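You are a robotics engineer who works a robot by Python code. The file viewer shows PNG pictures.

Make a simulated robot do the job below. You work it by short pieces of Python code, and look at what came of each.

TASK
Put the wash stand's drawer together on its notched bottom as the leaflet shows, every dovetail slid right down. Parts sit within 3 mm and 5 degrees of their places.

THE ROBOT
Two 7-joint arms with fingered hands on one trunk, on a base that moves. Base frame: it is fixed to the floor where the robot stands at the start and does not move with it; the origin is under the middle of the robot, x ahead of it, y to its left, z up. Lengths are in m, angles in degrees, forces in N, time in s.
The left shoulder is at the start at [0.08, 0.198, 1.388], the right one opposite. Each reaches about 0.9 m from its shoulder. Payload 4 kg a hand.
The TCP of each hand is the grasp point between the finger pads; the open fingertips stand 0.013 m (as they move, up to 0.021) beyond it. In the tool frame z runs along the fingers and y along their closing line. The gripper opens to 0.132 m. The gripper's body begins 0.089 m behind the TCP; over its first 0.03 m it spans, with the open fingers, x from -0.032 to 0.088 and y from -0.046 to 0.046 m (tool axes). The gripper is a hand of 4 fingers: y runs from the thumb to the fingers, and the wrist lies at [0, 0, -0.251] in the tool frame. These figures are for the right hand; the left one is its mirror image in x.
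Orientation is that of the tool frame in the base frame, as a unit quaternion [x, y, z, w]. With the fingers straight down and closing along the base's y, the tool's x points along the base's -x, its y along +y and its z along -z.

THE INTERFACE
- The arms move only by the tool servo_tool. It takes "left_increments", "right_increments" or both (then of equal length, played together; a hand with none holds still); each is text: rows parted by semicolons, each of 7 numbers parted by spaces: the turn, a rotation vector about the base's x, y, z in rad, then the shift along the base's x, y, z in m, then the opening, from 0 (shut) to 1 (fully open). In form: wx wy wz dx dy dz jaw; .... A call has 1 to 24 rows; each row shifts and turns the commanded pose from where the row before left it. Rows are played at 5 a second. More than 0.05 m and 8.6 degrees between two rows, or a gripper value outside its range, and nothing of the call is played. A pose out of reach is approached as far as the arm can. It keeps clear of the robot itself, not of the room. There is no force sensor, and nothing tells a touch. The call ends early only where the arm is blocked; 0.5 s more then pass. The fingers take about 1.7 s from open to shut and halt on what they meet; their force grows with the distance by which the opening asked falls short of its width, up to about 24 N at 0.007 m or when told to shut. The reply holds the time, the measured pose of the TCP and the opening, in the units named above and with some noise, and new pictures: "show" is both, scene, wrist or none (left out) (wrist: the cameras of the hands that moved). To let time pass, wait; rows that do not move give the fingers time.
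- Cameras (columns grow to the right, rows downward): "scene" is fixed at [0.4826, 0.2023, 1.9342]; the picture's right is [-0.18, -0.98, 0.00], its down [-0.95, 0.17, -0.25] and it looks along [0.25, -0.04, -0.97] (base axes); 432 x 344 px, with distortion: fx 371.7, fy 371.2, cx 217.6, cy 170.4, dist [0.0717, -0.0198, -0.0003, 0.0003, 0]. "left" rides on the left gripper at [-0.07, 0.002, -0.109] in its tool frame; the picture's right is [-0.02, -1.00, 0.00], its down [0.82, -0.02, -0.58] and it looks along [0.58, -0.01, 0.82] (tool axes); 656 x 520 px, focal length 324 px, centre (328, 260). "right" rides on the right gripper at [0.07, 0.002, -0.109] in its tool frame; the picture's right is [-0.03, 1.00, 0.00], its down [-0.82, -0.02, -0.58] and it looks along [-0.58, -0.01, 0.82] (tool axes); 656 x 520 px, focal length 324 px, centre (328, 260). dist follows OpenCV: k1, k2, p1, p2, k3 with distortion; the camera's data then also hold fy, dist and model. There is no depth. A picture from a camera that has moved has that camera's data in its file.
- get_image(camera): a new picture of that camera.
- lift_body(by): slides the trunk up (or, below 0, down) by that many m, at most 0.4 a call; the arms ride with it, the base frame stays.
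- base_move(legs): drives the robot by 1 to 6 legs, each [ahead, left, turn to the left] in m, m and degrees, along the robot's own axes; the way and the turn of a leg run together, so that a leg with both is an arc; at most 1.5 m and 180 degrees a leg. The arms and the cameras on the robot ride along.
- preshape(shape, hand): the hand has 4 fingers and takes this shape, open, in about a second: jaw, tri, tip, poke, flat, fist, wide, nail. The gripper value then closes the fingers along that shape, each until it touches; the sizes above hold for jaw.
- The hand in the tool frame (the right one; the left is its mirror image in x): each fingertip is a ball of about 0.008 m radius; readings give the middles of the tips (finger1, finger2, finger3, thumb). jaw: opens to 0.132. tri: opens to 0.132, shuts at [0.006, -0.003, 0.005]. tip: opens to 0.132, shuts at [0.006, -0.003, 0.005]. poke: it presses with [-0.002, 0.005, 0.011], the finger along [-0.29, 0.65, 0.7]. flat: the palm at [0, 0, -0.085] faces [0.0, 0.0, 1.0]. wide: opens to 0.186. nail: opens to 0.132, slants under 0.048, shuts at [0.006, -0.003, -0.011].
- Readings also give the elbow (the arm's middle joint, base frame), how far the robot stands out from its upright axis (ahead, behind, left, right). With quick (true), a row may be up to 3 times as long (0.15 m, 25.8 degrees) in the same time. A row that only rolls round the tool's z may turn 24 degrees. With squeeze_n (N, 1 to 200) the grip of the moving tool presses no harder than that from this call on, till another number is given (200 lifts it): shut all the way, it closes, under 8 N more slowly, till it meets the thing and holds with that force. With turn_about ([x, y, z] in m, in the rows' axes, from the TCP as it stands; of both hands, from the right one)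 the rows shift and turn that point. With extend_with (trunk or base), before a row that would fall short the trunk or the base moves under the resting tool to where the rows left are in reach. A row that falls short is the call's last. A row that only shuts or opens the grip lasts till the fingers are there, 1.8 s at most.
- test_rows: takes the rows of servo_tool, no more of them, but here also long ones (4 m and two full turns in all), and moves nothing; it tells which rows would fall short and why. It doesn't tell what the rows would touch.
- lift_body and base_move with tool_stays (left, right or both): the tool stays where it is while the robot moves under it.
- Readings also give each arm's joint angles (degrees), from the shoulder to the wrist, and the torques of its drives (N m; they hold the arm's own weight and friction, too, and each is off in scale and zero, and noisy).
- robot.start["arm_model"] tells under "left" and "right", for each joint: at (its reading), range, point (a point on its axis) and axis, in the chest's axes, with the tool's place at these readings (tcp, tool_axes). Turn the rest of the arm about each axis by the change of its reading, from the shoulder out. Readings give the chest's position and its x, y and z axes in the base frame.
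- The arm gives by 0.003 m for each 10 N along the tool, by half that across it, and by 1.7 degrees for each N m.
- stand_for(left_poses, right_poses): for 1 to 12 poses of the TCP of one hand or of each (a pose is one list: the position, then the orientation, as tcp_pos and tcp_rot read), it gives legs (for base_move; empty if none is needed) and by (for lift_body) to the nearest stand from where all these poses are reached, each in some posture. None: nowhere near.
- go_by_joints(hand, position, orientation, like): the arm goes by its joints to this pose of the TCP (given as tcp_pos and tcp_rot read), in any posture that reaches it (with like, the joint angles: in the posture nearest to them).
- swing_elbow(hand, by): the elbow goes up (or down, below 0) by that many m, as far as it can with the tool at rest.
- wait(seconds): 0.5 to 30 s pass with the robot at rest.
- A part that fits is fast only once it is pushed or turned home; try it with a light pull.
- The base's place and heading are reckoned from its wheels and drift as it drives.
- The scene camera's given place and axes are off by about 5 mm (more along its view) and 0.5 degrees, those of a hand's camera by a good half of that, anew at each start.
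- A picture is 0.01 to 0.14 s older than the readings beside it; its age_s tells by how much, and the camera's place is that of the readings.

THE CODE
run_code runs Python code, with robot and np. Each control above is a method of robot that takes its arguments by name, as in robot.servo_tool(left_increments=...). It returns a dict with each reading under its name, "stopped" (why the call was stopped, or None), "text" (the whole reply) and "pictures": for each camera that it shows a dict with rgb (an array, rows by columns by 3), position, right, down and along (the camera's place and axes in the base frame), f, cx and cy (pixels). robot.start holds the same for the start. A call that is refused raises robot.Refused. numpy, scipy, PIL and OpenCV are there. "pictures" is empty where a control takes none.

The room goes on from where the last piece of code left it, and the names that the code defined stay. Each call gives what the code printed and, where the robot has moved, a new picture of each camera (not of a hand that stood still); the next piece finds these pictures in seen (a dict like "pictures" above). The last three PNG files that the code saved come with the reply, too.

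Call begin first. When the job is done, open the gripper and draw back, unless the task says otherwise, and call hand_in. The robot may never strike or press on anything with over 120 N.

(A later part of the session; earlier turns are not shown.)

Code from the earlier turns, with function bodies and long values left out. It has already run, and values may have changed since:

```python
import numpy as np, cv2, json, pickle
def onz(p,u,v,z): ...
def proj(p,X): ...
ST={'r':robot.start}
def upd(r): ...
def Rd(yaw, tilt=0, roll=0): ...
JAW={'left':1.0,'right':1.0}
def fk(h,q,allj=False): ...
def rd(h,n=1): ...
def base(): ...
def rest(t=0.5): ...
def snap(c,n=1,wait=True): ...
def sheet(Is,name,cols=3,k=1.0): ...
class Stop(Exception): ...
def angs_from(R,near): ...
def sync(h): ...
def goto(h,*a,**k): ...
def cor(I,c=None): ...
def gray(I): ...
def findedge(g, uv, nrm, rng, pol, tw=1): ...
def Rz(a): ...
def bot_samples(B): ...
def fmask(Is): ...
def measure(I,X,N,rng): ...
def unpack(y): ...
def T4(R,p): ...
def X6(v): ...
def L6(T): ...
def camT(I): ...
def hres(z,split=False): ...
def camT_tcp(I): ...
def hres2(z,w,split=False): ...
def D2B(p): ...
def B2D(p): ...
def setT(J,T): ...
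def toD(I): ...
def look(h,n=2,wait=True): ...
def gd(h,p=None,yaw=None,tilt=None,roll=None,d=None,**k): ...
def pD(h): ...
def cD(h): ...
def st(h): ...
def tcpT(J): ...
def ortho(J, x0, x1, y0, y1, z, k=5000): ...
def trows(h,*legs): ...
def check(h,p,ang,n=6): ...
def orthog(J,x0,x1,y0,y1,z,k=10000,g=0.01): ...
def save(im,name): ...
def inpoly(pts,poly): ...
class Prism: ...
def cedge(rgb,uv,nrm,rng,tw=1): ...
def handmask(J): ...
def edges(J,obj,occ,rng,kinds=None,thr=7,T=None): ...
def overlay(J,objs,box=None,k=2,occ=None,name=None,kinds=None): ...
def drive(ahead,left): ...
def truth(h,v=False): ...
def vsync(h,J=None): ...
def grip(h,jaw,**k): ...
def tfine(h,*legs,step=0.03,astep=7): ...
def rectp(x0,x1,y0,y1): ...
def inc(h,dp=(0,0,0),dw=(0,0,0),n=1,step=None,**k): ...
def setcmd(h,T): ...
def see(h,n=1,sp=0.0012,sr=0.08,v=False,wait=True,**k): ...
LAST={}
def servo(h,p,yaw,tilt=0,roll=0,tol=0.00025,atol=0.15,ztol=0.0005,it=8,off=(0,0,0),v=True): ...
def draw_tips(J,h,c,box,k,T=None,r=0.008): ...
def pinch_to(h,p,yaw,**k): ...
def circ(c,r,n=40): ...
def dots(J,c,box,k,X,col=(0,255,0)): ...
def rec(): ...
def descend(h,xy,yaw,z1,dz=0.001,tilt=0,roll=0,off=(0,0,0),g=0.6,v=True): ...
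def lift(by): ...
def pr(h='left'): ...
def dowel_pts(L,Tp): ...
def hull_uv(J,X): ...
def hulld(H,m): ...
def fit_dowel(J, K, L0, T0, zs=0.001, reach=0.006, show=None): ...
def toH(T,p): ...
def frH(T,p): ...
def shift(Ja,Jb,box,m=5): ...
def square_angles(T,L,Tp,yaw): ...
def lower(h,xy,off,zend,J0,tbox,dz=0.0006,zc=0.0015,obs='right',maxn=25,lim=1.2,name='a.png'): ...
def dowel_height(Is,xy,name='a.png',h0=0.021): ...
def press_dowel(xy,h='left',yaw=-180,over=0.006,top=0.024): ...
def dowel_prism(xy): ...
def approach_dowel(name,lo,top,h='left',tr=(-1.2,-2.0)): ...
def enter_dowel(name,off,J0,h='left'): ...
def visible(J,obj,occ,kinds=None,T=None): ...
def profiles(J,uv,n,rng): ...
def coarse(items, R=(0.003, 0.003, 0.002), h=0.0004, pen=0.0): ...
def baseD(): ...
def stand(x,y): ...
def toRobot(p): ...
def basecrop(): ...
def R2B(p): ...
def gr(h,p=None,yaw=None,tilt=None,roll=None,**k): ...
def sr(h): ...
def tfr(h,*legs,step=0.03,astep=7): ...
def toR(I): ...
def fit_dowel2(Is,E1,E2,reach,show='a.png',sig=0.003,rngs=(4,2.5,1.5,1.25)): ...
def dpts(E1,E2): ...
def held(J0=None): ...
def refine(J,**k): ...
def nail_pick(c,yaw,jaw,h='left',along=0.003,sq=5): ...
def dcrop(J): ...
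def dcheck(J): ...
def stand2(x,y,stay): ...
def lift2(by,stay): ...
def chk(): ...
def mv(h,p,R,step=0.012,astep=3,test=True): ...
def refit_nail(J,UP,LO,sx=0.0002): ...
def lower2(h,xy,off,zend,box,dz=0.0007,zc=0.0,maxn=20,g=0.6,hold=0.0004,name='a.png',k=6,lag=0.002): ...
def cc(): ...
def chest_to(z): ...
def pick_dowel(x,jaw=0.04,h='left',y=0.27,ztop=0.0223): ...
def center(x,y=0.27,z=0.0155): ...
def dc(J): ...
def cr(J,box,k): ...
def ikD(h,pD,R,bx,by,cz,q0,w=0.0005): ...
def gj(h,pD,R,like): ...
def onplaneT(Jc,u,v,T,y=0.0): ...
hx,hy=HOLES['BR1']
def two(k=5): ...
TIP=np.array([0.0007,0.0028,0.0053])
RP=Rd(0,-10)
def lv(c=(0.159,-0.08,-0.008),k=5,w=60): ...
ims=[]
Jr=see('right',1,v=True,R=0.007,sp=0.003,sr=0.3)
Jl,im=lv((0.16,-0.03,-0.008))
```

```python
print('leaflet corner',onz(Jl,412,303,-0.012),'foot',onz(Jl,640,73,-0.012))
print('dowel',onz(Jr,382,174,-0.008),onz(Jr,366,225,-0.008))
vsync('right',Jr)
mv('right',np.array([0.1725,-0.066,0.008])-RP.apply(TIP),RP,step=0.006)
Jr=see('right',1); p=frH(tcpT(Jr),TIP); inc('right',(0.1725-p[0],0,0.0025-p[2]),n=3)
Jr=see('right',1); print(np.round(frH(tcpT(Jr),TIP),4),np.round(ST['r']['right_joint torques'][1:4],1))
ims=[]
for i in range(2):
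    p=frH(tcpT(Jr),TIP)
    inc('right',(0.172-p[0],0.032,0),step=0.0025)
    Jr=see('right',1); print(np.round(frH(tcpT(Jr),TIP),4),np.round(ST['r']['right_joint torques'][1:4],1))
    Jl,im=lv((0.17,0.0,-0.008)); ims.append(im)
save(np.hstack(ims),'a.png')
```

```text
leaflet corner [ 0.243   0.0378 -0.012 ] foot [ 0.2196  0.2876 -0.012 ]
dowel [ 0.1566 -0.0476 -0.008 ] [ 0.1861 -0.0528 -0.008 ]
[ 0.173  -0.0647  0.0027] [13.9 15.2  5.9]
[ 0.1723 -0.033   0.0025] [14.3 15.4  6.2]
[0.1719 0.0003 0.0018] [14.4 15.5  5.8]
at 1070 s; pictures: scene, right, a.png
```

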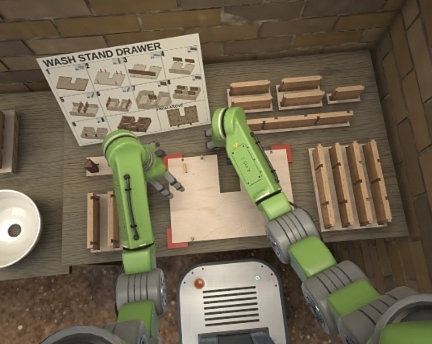

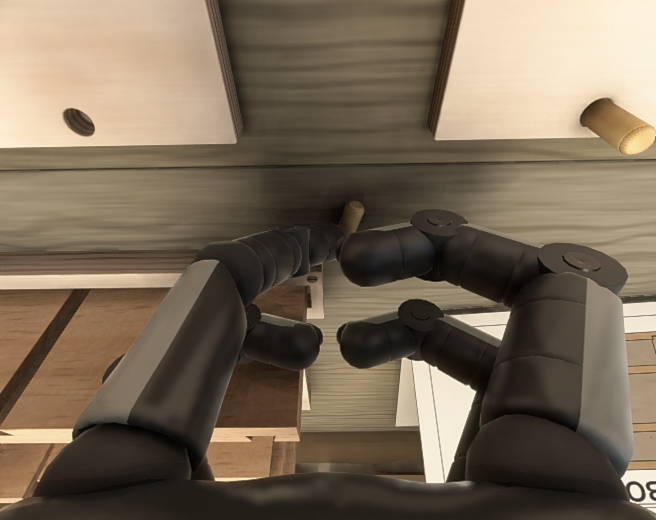

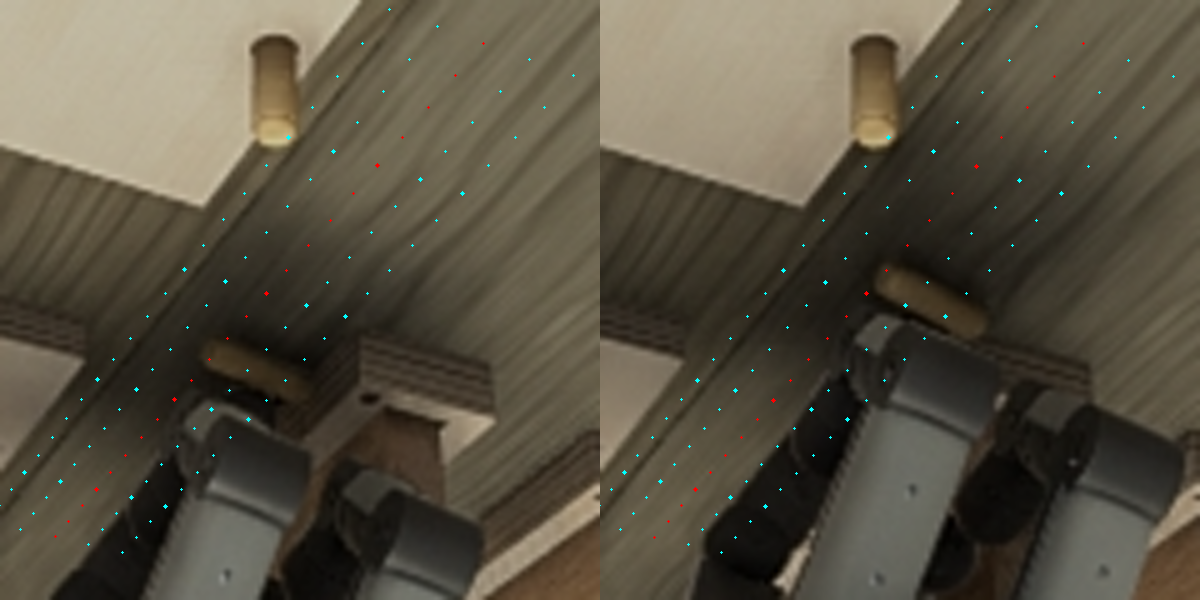

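```python
ims=[]
for xx in (0.179,0.185):
    p=frH(tcpT(Jr),TIP)
    inc('right',(xx-p[0],0.022,0),step=0.0025)
    Jr=see('right',1); print(np.round(frH(tcpT(Jr),TIP),4),np.round(ST['r']['right_joint torques'][1:4],1))
    Jl,im=lv((0.18,0.04,-0.008)); ims.append(im)
inc('right',(0,-0.008,0),step=0.004); inc('right',(0,0,0.035),step=0.01)
Jr=see('right',2,v=True); Jl,im=lv((0.18,0.04,-0.008)); ims.append(im)
save(np.hstack(ims),'a.png')
```

```text
[0.179  0.022  0.0021] [15.6 16.   6. ]
[0.1848 0.0438 0.0022] [15.3 14.7  5.5]
  refine right (61, 61, 0.13) shift [ 1.1   0.22 -0.14] [ 0.04 -0.01 -0.06] bias [-1.4 -3.2  0.3]
at 1080 s; pictures: scene, right, a.png
```

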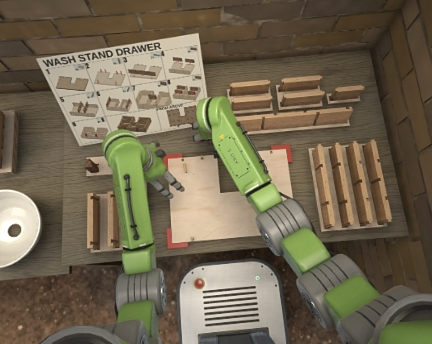

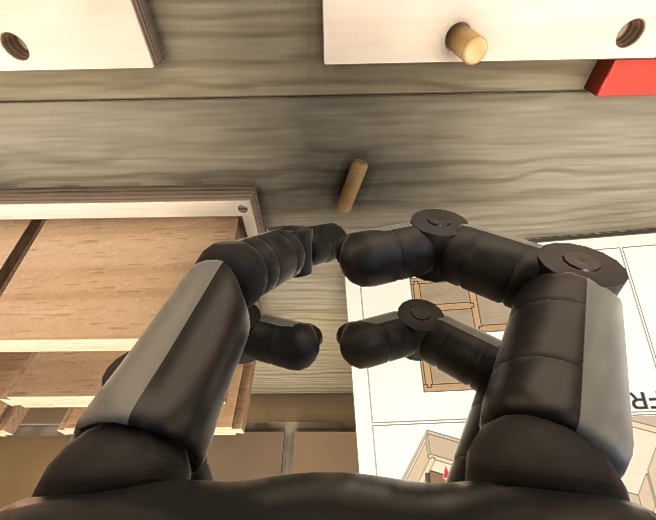

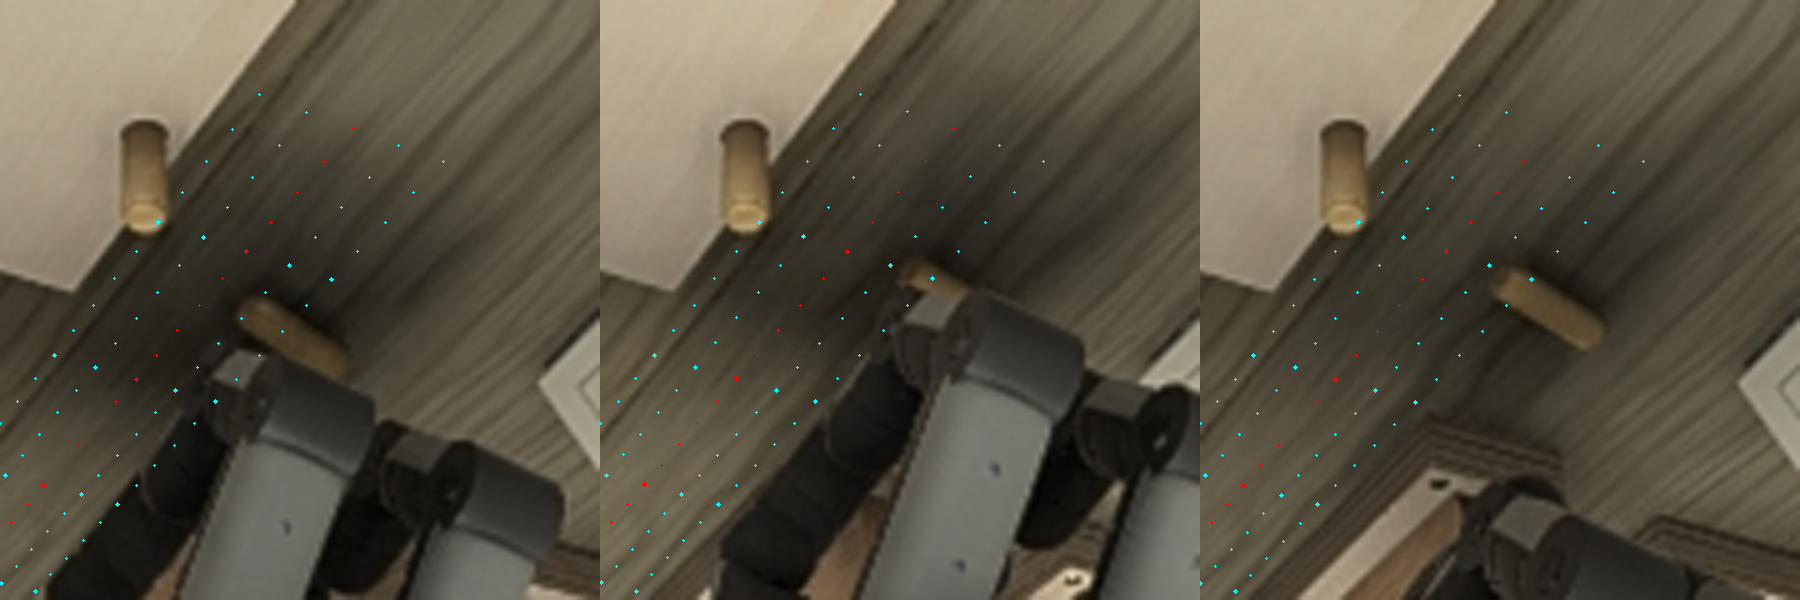

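```python
Jl=see('left',2)
E1=onz(Jr,360,161,-0.008); E2=onz(Jr,344,210,-0.008); print(E1,E2)
out=fit_dowel2([Jr,Jl],E1,E2,[(0.014,0.014),(0.014,0.014)],show='a.png',sig=0.003); print(out, np.linalg.norm(out[0]-out[1]))
d=out[1]-out[0]; print(np.degrees(np.arctan2(d[1],d[0])))
```

```text
[ 0.1737  0.0479 -0.008 ] [ 0.2027  0.0407 -0.008 ]
(array([ 0.1739,  0.0482, -0.0074]), array([ 0.2009,  0.0401, -0.0072])) 0.02820424031628835
-16.64239198238497
at 1081 s; pictures: scene, a.png
```

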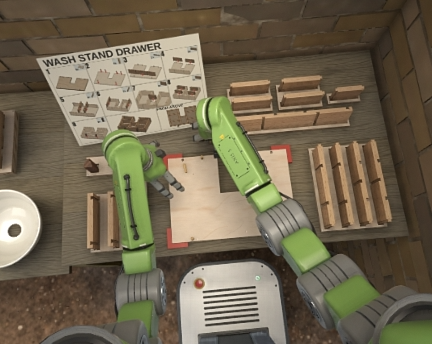

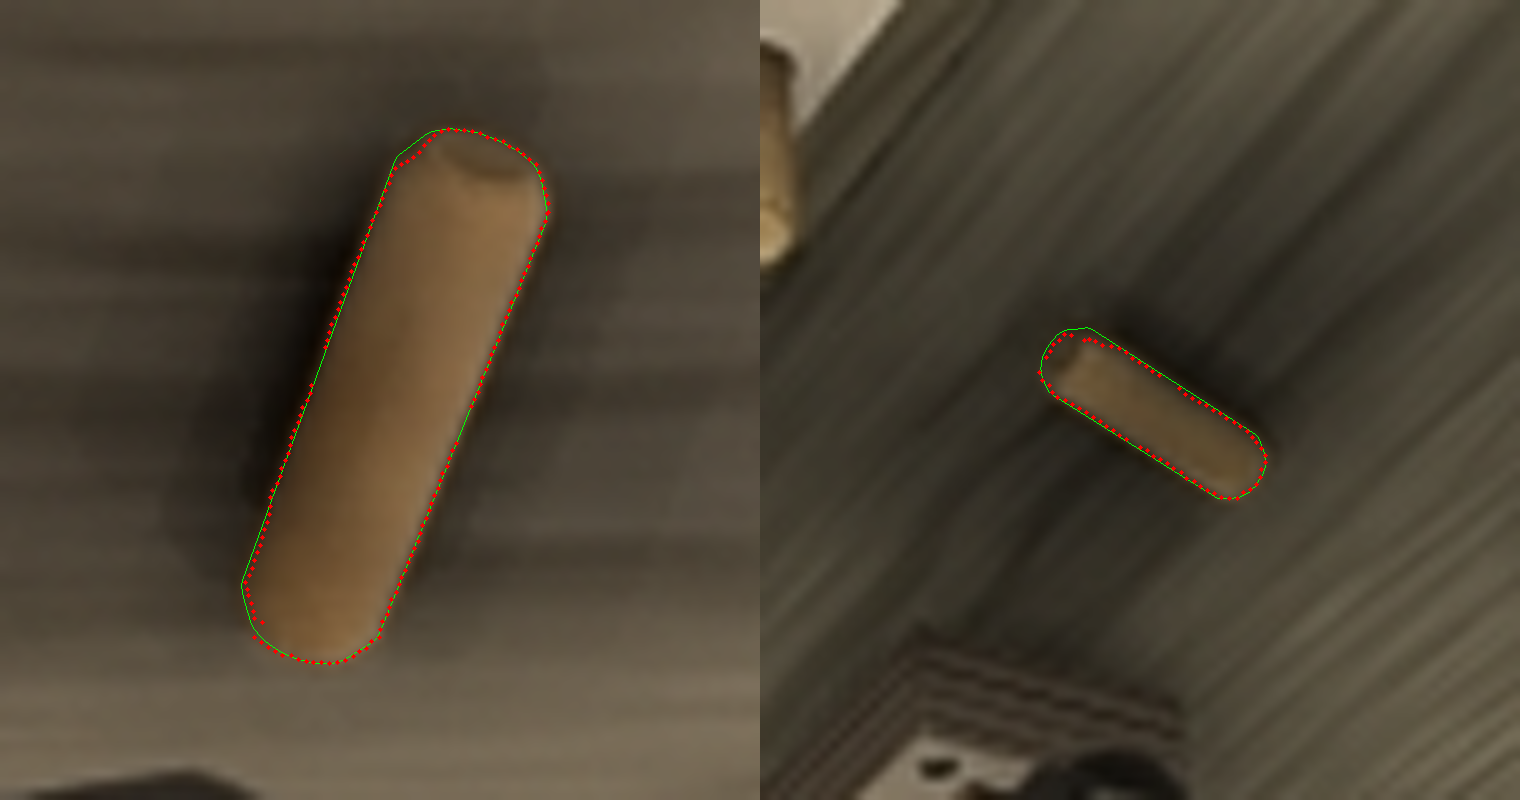

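```python
inc('right',(0,0,0.07),step=0.015)
gd('right',(0.06,-0.16,0.12),0,0,0,step=0.02,astep=5)
upd(robot.preshape(shape='jaw',hand='right')); JAW['right']=1.0
h='left'
gd(h,(0.12,0.10,0.11),-190,0,0,step=0.02,astep=6)
upd(robot.preshape(shape='nail',hand='left')); JAW['left']=1.0; grip(h,0.14)
def nail_down(c,yaw,zs,along=0.005,h='left'):
    d=np.array([np.cos(np.radians(yaw)),np.sin(np.radians(yaw)),0])
    tcp=np.array([c[0],c[1],zs])+d*(0.018+along)
    gd(h,tcp+[0,0,0.06],yaw,0,0,step=0.015)
    J=see(h,1,v=True,R=0.004,sp=0.002,sr=0.2); vsync(h,J)
    gd(h,tcp+[0,0,0.02],yaw,0,0,step=0.008)
    J=see(h,1); e=tcp-tcpT(J)[:3,3]; inc(h,(e[0],e[1],-0.006),n=3)
    J=see(h,2,v=True); print(np.round((tcpT(J)[:3,3]-tcp)*1000,1))
    return tcp,J
tcp,J=nail_down((0.1876,0.0441),-191,-0.012,0.0045)
save(cr(J,(270,220,390,340),6),'a.png')
```

```text
refine left (85, 85, 0.09) shift [-0.85 -1.63 -1.64] [ 0.03 -0.04  0.03] bias [-1.3 -4.  -1.1]
  refine left (56, 56, 0.07) shift [ 0.25 -1.21  0.4 ] [0.01 0.01 0.01] bias [-1.1 -4.4 -0.9]
[-0.7  0.4 13.7]
at 1098 s; pictures: scene, right, left, a.png
```

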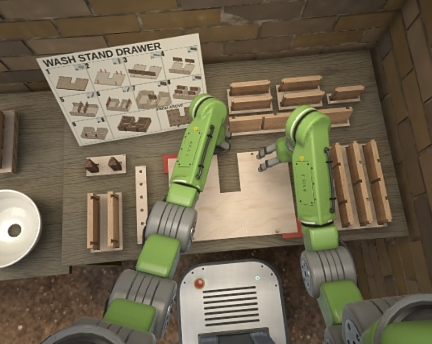

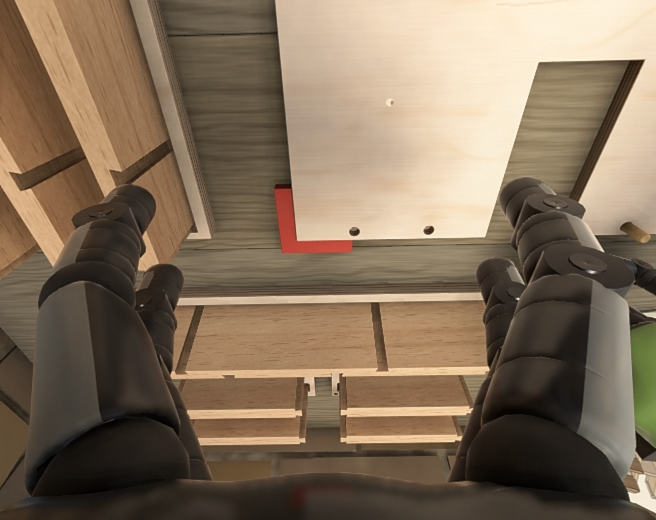

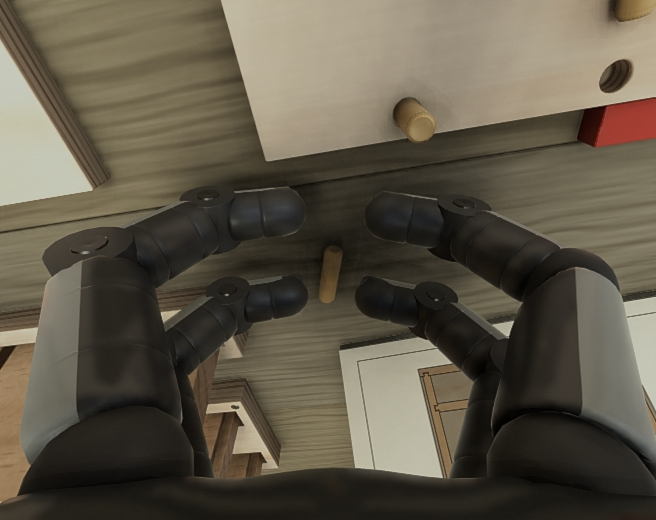

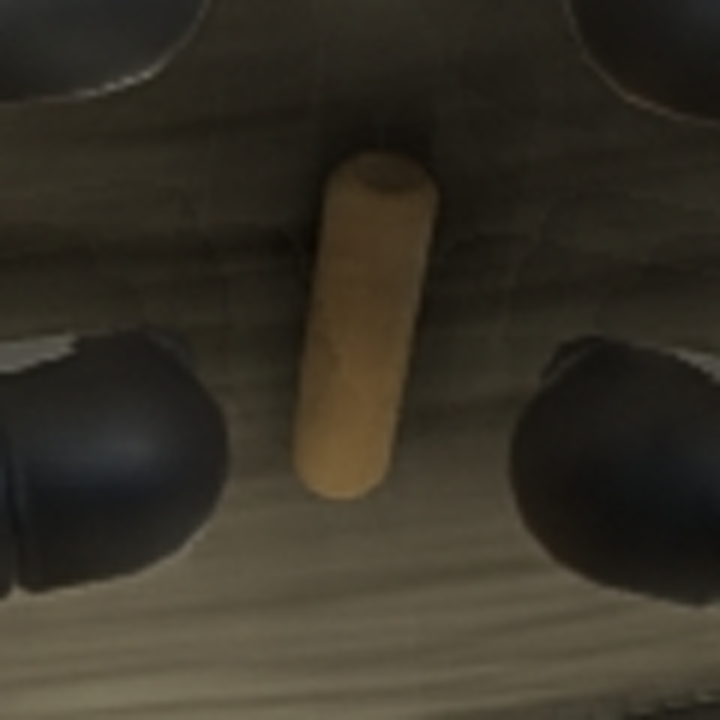

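```python
def nail_close(tcp,sq=2,jaw=0.004,h='left',zc=-0.0033):
    J=LAST[h]; z=tcpT(J)[2,3]-tcp[2]; ims=[]
    for zt in (0.006,0.001,-0.0018,zc):
        e=tcp-tcpT(J)[:3,3]; g=0.6 if zt>0 else 0
        inc(h,(e[0]*g,e[1]*g,zt-z),n=2); z=zt
        J=see(h,1); print('  cmd',zt,np.round((tcpT(J)[:3,3]-tcp)*1000,1),np.round(ST['r'][h+'_joint torques'][1:4],1))
    ims.append(cr(J,(295,245,365,340),5))
    grip(h,jaw,squeeze_n=sq); rest(0.5)
    J=see(h,1); ims.append(cr(J,(295,245,365,340),5)); print(ST['r'][h+'_fingertips'])
    inc(h,(0,0,0.006),step=0.003)
    J=see(h,1); ims.append(cr(J,(295,245,365,340),5)); print(ST['r'][h+'_fingertips'])
    return J,ims
J,ims=nail_close(tcp)
for i in range(2):
    rest(8); J=see(h,1); ims.append(cr(J,(295,245,365,340),5)); print(ST['r'][h+'_fingertips'])
save(np.hstack(ims),'a.png')
```

```text
cmd 0.006 [-0.8 -0.   6.7] [16.8 10.4  6.6]
  cmd 0.001 [0.6 0.  1.2] [16.4 10.4  6.2]
  cmd -0.0018 [ 0.2 -0.9 -1.6] [16.3 10.6  6.3]
  cmd -0.0033 [ 0.5 -0.5 -1.8] [15.6  9.4  6.2]
[[-0.0184, 0.0052, -0.0107], [0.0179, 0.0084, -0.0112], [0.0176, -0.01, -0.0117], [-0.0178, -0.0079, -0.0104]]
[[-0.0184, 0.0052, -0.0107], [0.0179, 0.0089, -0.0107], [0.0176, -0.01, -0.0117], [-0.0178, -0.0079, -0.0104]]
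[[-0.0184, 0.0052, -0.0107], [0.0179, 0.0089, -0.0107], [0.0176, -0.01, -0.0117], [-0.0178, -0.0079, -0.0104]]
[[-0.0184, 0.0052, -0.0107], [0.0179, 0.0089, -0.0107], [0.0176, -0.01, -0.0117], [-0.0178, -0.0079, -0.0104]]
at 1123 s; pictures: scene, left, a.png
```

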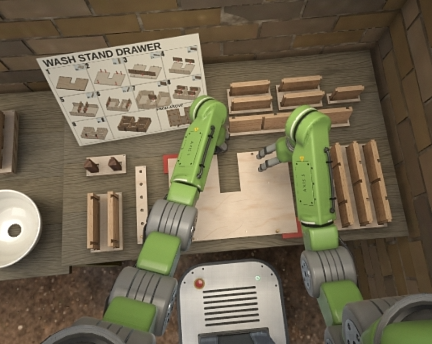

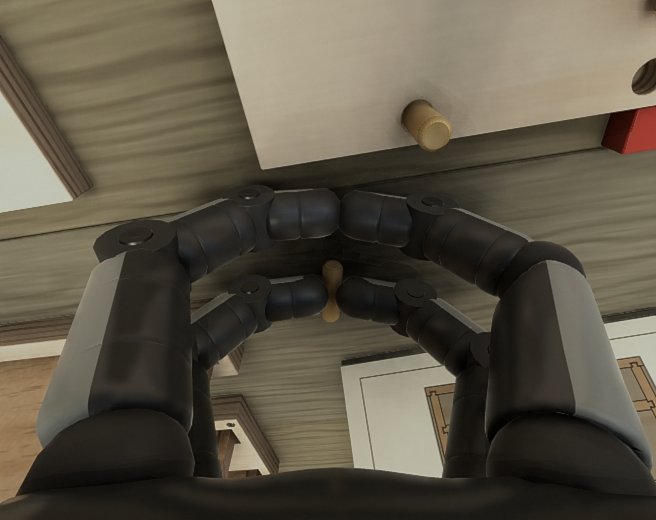

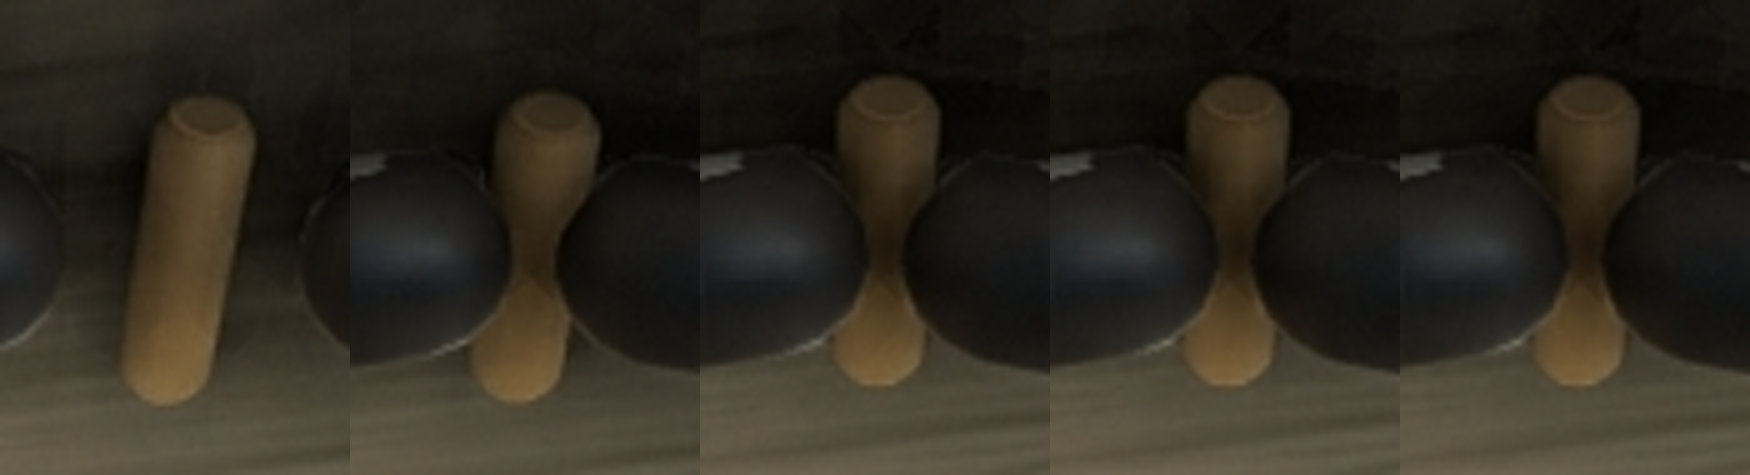

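```python
ims=[cr(J,(295,245,365,340),5)]
inc(h,(0,0,0.11),step=0.008)
gd('right',(0.06,-0.20,0.14),60,-10,0,step=0.02,astep=6)
gd(h,(0.11,0.06,0.12),-110,0,0,step=0.012,astep=5)
gd(h,(0.10,0.045,0.12),-24,0,0,step=0.012,astep=5)
J=see(h,1); ims.append(cr(J,(295,245,365,340),5)); print(ST['r'][h+'_fingertips'])
gd('right',(0.06,-0.15,0.14),82,-10,0,step=0.02,astep=6) if False else None
sr('right'); sr('left')
save(np.hstack(ims),'a.png')
```

```text
[[-0.0184, 0.0052, -0.0107], [0.0179, 0.0089, -0.0107], [0.0176, -0.01, -0.0117], [-0.0178, -0.0079, -0.0104]]
right 1137.5 R [ 466.9 -217.4  971.2] [ 59.9 -10.3   0. ] [9.4, -25.6, 70.2, 67.1, 137.7, 137.8, -28.2] el [ 0.15 -0.21  1.14] chest 1.3847 w 0.131 [0.604, 0.275, 0.285, 0.324]
left 1137.5 R [509.6  24.8 950.4] [-23.9   0.5   0. ] [-21.9, -4.7, 77.3, 24.5, 41.2, -120.4, 129.0] el [0.22 0.14 1.2 ] chest 1.3847 w 0.0 [0.604, 0.275, 0.285, 0.324]
at 1138 s; pictures: scene, right, left, a.png
```

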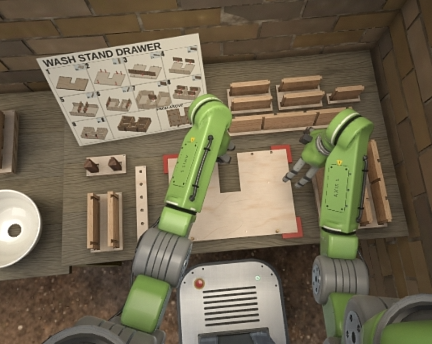

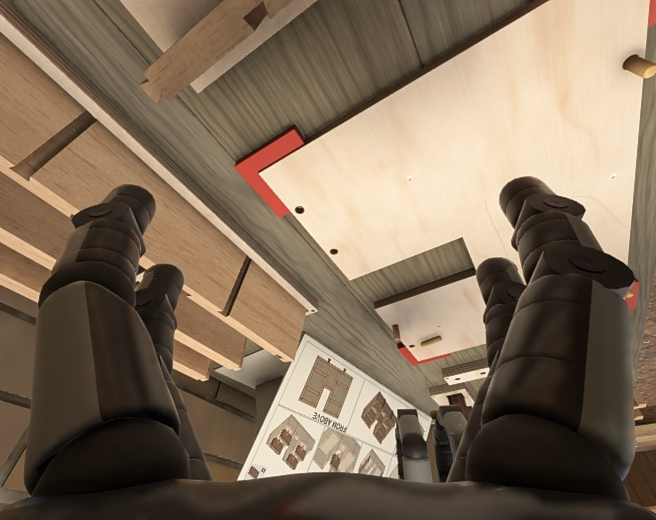

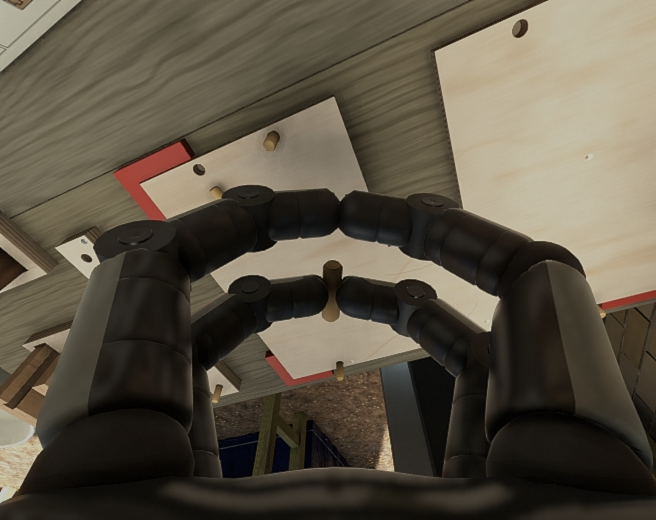

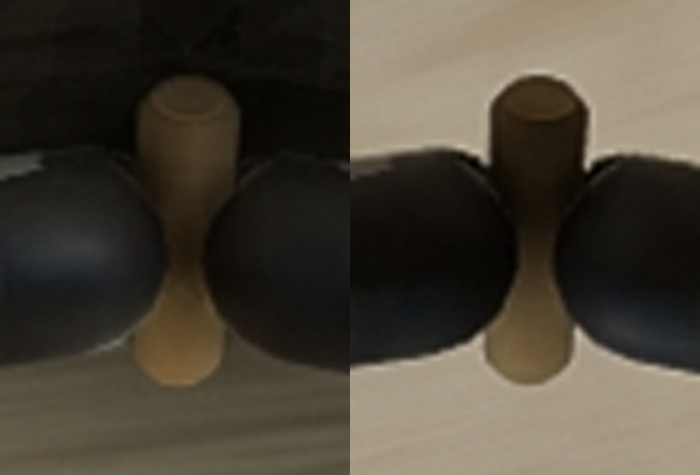

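```python
stand(-0.46,-0.10); sync('left'); sync('right')
gd('right',(0.04,-0.29,0.14),82,-10,0,step=0.02,astep=6)
J=see(h,1,v=True,R=0.007,sp=0.003,sr=0.3); ims=[cr(J,(295,245,365,340),5)]
for tl in (-20,-40):
    mv(h,np.array([0.07,-0.09,0.125]),Rd(-27,tl),step=0.012,astep=3)
bx,by=baseD(); cz=ST['r']['chest position'][2]
Rt=Rd(-30,-84); pt=np.array([0.11,-0.10,0.125])
qt,e,pts=ikD('left',pt,Rt,bx,by,cz,np.array([-18,-32,55,45,-45,22,115.]),w=0.002); print(np.round(qt),e)
q0=np.array(ST['r']['left_joint angles']); c=np.array([bx,by,cz-0.8308])
for s in np.linspace(0,1,6):
    o=fk('left',q0+(qt-q0)*s,True); print(np.round(o[0]+c,3),np.round(o[1][:,2],2))
J=see(h,1); ims.append(cr(J,(295,245,365,340),5)); save(np.hstack(ims),'a.png')
```

```text
base at [-0.4609 -0.1016] [0.2173, 0.0741, -5.1] None
  refine left (158, 158, 0.06) shift [-0.27  0.19  0.25] [-0.02  0.02 -0.  ] bias [-1.2 -4.3 -0.5]
[-14. -37.  67.  40. -55.  24. 129.] 8.3813430135685e-06
[ 0.067 -0.097  0.128] [ 0.57 -0.3  -0.77]
[ 0.109 -0.065  0.122] [ 0.74 -0.2  -0.65]
[ 0.138 -0.044  0.127] [ 0.86 -0.15 -0.49]
[ 0.149 -0.044  0.135] [ 0.93 -0.19 -0.32]
[ 0.14  -0.064  0.136] [ 0.93 -0.31 -0.19]
[ 0.11  -0.1    0.125] [ 0.86 -0.5  -0.1 ]
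at 1147 s; pictures: scene, right, left, a.png
```

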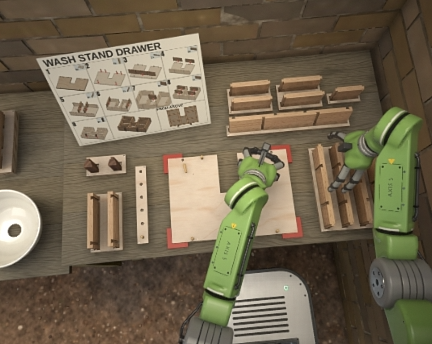

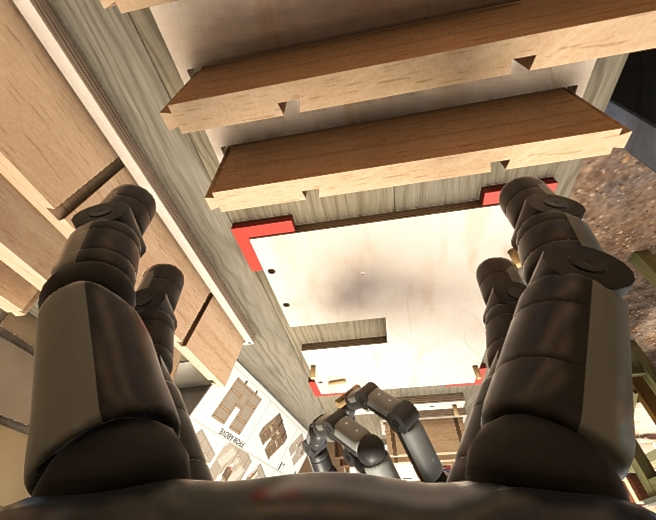

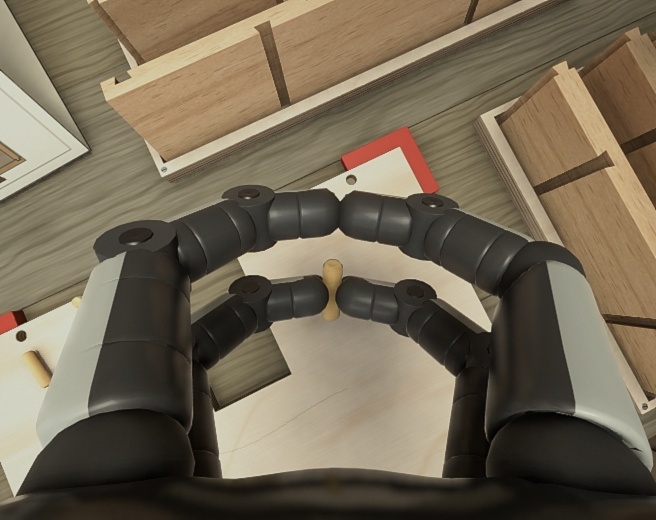

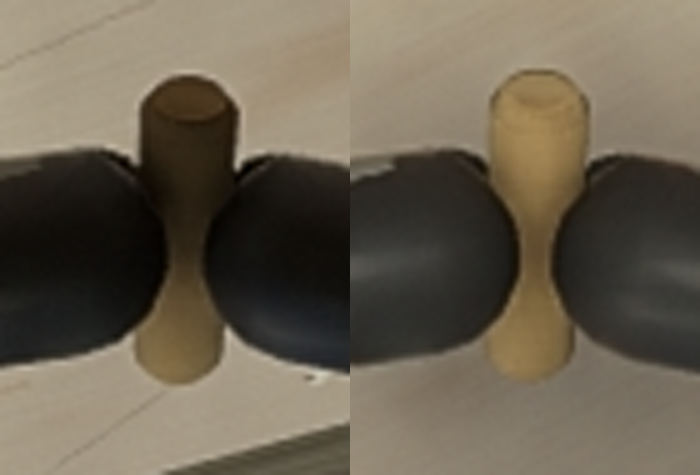

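```python
gj(h,pt,Rt,qt); st(h)
LO=np.array([0.0348,0.0,-0.0042]); UP=np.array([0.006,0.0,-0.0042])
J=see(h,1,v=True,R=0.004,sp=0.002,sr=0.2); vsync(h,J); ims=[cr(J,(295,245,365,340),5)]
RH=Rd(-42,-85)
mv(h,np.array([hx,hy,0.07])-RH.apply(LO),RH,step=0.010,astep=2.5)
gd('right',(0.08,-0.24,0.12),85,-20,0,step=0.02,astep=5)
gd('right',(0.105,-0.205,0.075),85,-20,0,step=0.015,astep=4)
mv(h,np.array([hx,hy,0.018])-RH.apply(LO),RH,step=0.008); st(h)
J=see(h,2,v=True,R=0.004,sp=0.002,sr=0.2); Jr=see('right',2,v=True,R=0.005,sp=0.002,sr=0.2)
T=tcpT(J); ims.append(cr(J,(295,245,365,340),5)); save(np.hstack(ims),'b.png')
out=fit_dowel2([J,Jr],frH(T,LO),frH(T,UP),[(0.006,0.004),(0.008,0.004)],show='a.png',sig=0.002,rngs=(3,2,1.5,1.25))
print(out,np.linalg.norm(out[0]-out[1])); print(np.round(toH(T,out[0])*1000,2),np.round(toH(T,out[1])*1000,2))
```

```text
left t=1149.4 D=[110.4 -99.8 124.2] ang=[-28.1 -83.8   1.8] err=[0. 0. 0.] w=0.0 q=[-15.8, -36.2, 63.7, 41.8, -52.8, 23.7, 127.5] el=[-0.37  0.1   0.3 ]
  refine left (39, 39, 0.06) shift [-2.11 -0.14 -0.42] [ 0.    0.04 -0.03] bias [-1.3 -4.1 -0.5]
left t=1156.4 D=[131.  -81.   52.8] ang=[-43.  -85.4  -1.6] err=[3.2 2.6 0.5] w=0.0 q=[-3.0, -10.7, 44.2, 22.0, -74.0, 54.9, 120.6] el=[-0.29  0.1   0.28]
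  refine left (20, 20, 0.1) shift [-1.33  1.21 -0.49] [ 0.01  0.   -0.03] bias [-1.3 -4.1 -0.5]
  refine right (171, 309, 0.13) shift [-0.84 -0.15  0.01] [ 0.11 -0.06 -0.03] bias [-2.  -3.3  0.3]
(array([ 0.1233, -0.079 ,  0.0169]), array([ 0.1255, -0.0806,  0.0456])) 0.02876690493414743
[35.93 -0.47 -3.73] [ 7.17 -0.05 -3.35]
at 1157 s; pictures: scene, right, left, b.png, a.png
```

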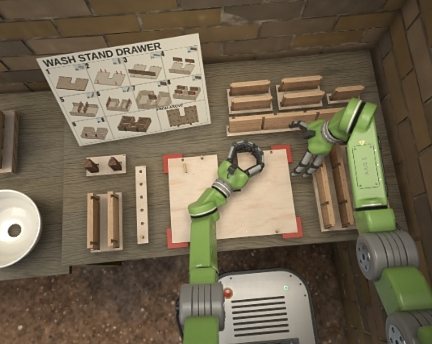

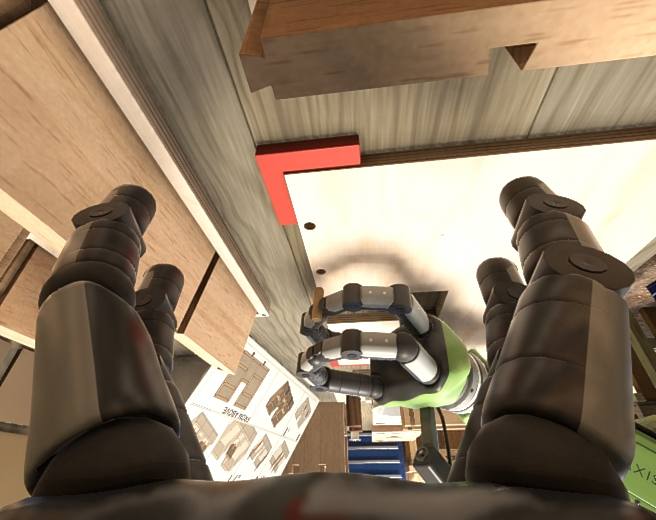

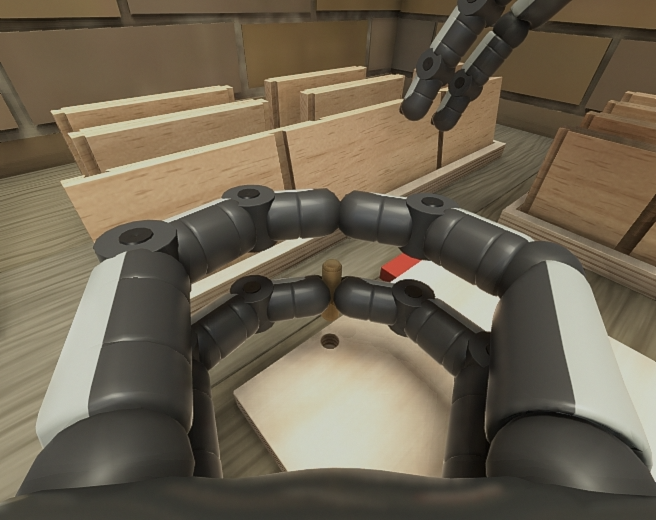

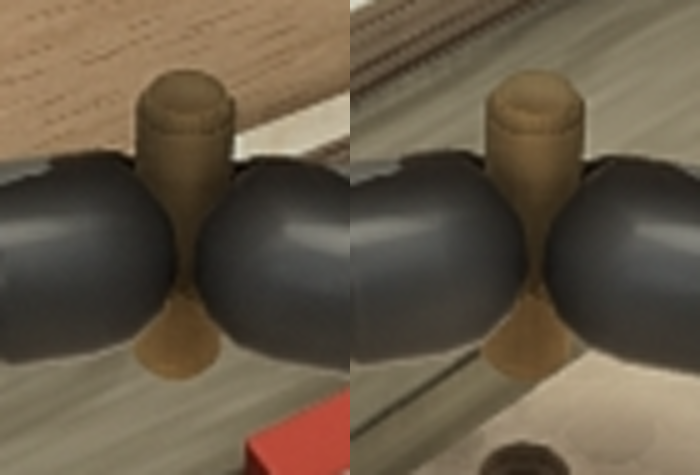

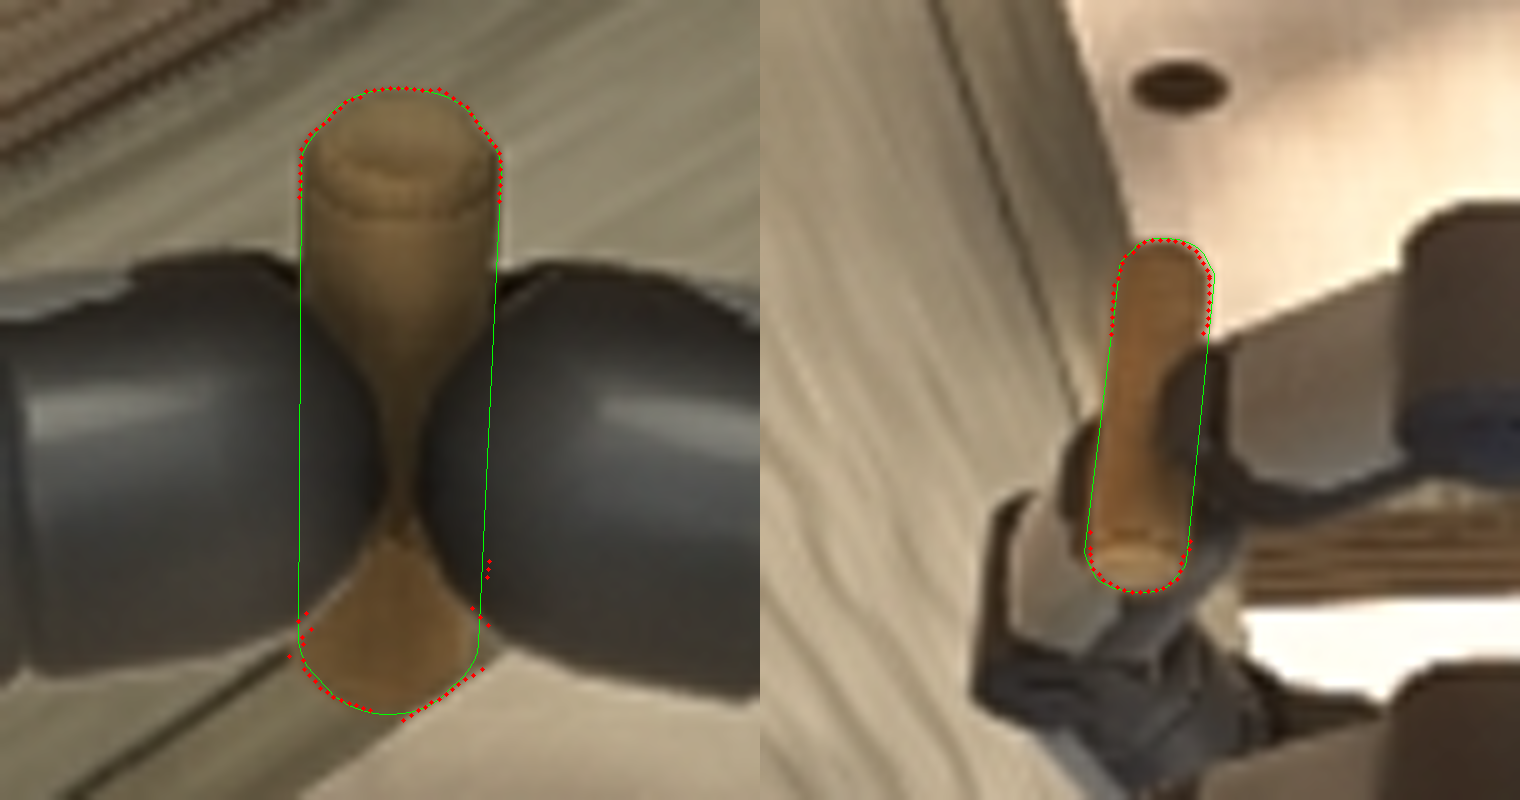

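```python
LO=toH(T,out[0]); UP=toH(T,out[1])
vsync(h,J); RH=Rd(-42,-86.3)
mv(h,np.array([hx,hy,0.010])-RH.apply(LO),RH,step=0.003,astep=0.7)
ims=[]
def meas(show='b.png',reach=[(0.005,0.003),(0.008,0.004)]):
    J=see(h,2); Jr=see('right',2,wait=False); T=tcpT(J)
    o=fit_dowel2([J,Jr],frH(T,LO),frH(T,UP),reach,show=show,sig=0.001,rngs=(2,1.5,1.25))
    print('lo',np.round((o[0]-[hx,hy,0])*1000,2),'up',np.round((o[1]-[hx,hy,0])*1000,2),'L %.1f'%(np.linalg.norm(o[0]-o[1])*1000),'hand',np.round((frH(T,LO)-[hx,hy,0])*1000,2))
    return J,Jr,o
J,Jr,o=meas(); ims.append(cr(J,(295,245,365,340),5))
e=np.array([hx,hy])-o[0][:2]
inc(h,(0.7*e[0],0.7*e[1],-0.003),n=2)
J,Jr,o=meas(); e=np.array([hx,hy])-o[0][:2]
inc(h,(0.6*e[0],0.6*e[1],-0.002),n=2)
J,Jr,o=meas(); ims.append(cr(J,(295,245,365,340),5))
grip(h,0.004,squeeze_n=1.5); rest(0.5)
J,Jr,o=meas(); ims.append(cr(J,(295,245,365,340),5)); print(ST['r']['left_fingertips'])
save(np.hstack(ims),'a.png')
```

```text
lo [-0.57  0.51  9.71] up [ 1.29 -0.95 38.44] L 28.8 hand [-0.98  0.49 10.03]
lo [ 0.27 -0.38  6.23] up [ 2.12 -1.8  34.9 ] L 28.8 hand [ 0.08 -0.55  6.24]
lo [-0.34 -0.28  3.99] up [ 1.46 -1.65 32.62] L 28.7 hand [-0.45 -0.46  3.92]
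lo [-0.71 -0.    3.89] up [ 1.   -1.57 32.59] L 28.8 hand [-0.8  -0.47  4.04]
[[-0.0184, 0.0052, -0.0107], [0.0178, 0.0083, -0.0113], [0.0181, -0.009, -0.0108], [-0.0178, -0.0079, -0.0104]]
at 1163 s; pictures: scene, left, b.png, a.png
```

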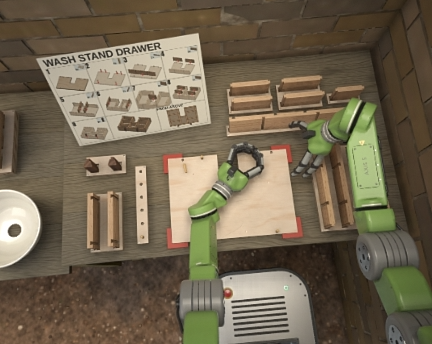

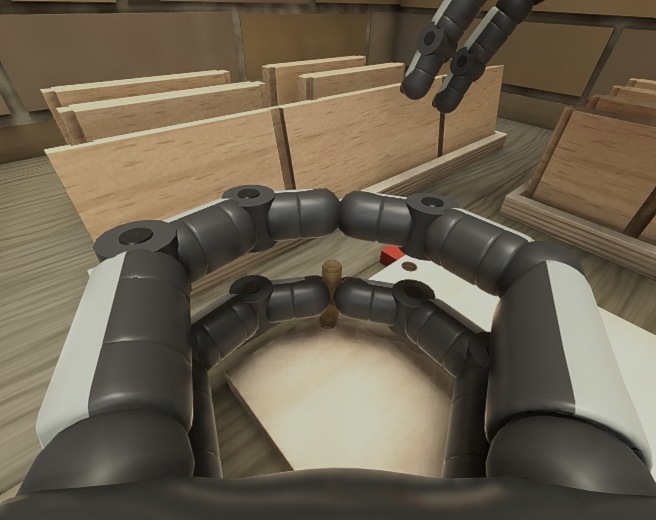

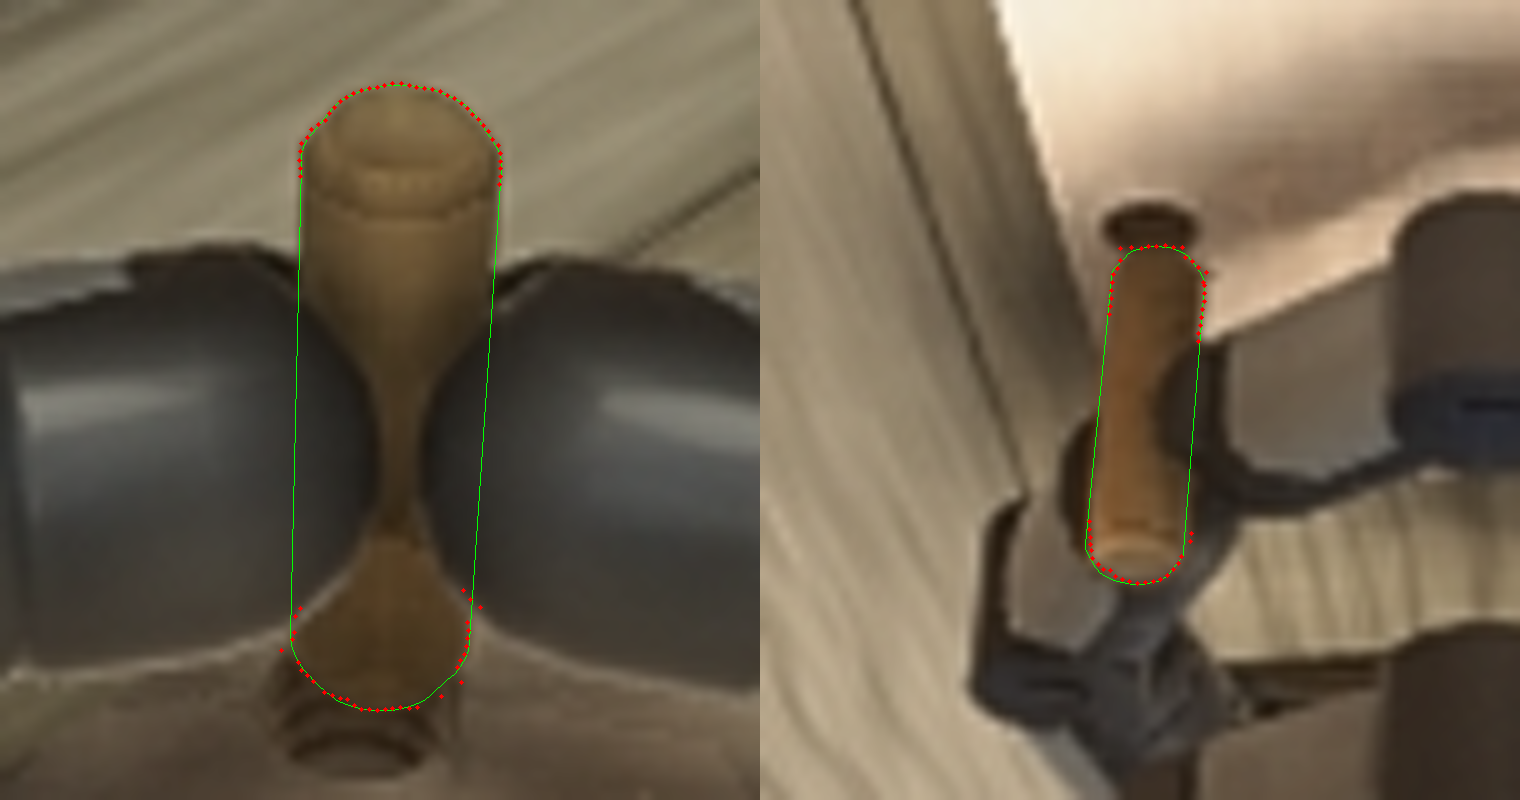

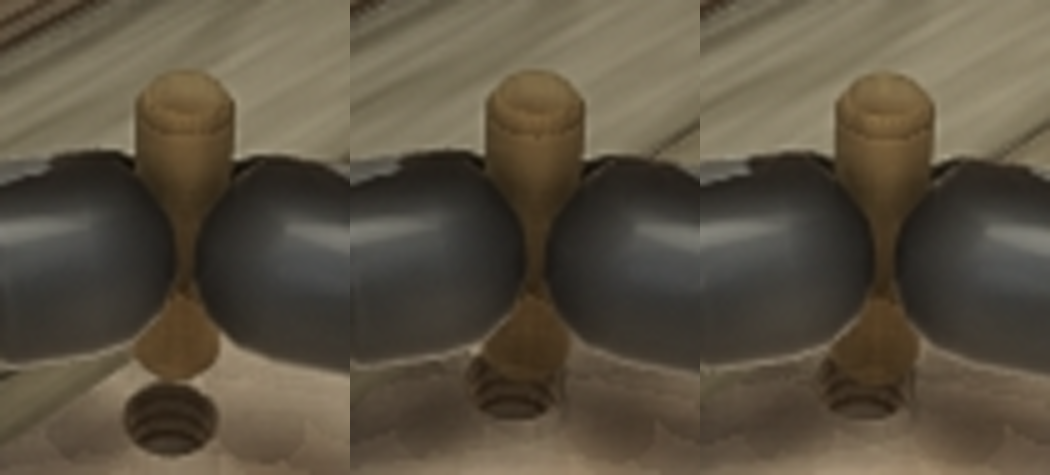

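```python
AX=o[1]-o[0]; LO=toH(tcpT(J),o[0]); UP=toH(tcpT(J),o[1])
def meas2():
    J=see(h,2); Jr=see('right',2,wait=False); T=tcpT(J)
    o=fit_dowel2([J,Jr],frH(T,LO),frH(T,UP),[(0.0,0.004),(0.0,0.004)],show='b.png',sig=0.001,rngs=(2,1.5,1.25))
    lo=o[1]-AX
    print('lo',np.round((lo-[hx,hy,0])*1000,2),'hand',np.round((frH(T,LO)-[hx,hy,0])*1000,2),np.round(ST['r']['left_joint torques'][1:4],1))
    u=np.array(proj(Jr,np.array([hx,hy,0.013]))).ravel().astype(int)
    return J,Jr,lo,np.vstack([cr(J,(310,252,350,338),5),cr(Jr,(u[0]-20,u[1]-28,u[0]+20,u[1]+28),5)])
ims=[]; tgt=np.array([hx-0.0001,hy+0.0001])
J,Jr,lo,im=meas2(); ims.append(im)
for i in range(5):
    if lo[2]<0.0012: break
    e=tgt-lo[:2]; d=np.where(np.abs(e)>0.0002,0.7*e,0)
    inc(h,(d[0],d[1],-0.0008),n=1)
    J,Jr,lo,im=meas2(); ims.append(im)
save(np.hstack(ims),'a.png')
```

```text
lo [-0.71  0.03  3.92] hand [-0.7  -0.    3.89] [9.4 8.7 5.8]
lo [0.03 0.   2.98] hand [ 0.11 -0.08  2.94] [9.4 8.7 5.7]
lo [0.44 0.95 2.17] hand [0.36 0.97 2.18] [9.3 8.5 5.5]
lo [-0.85 -0.01  2.33] hand [-0.85  0.09  2.35] [9.5 8.8 5.4]
lo [ 0.04 -0.01  1.51] hand [ 0.06 -0.03  1.53] [9.9 8.9 5.5]
lo [0.06 0.12 0.5 ] hand [0.1  0.01 0.5 ] [9.5 8.6 5.5]
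at 1168 s; pictures: scene, left, b.png, a.png
```

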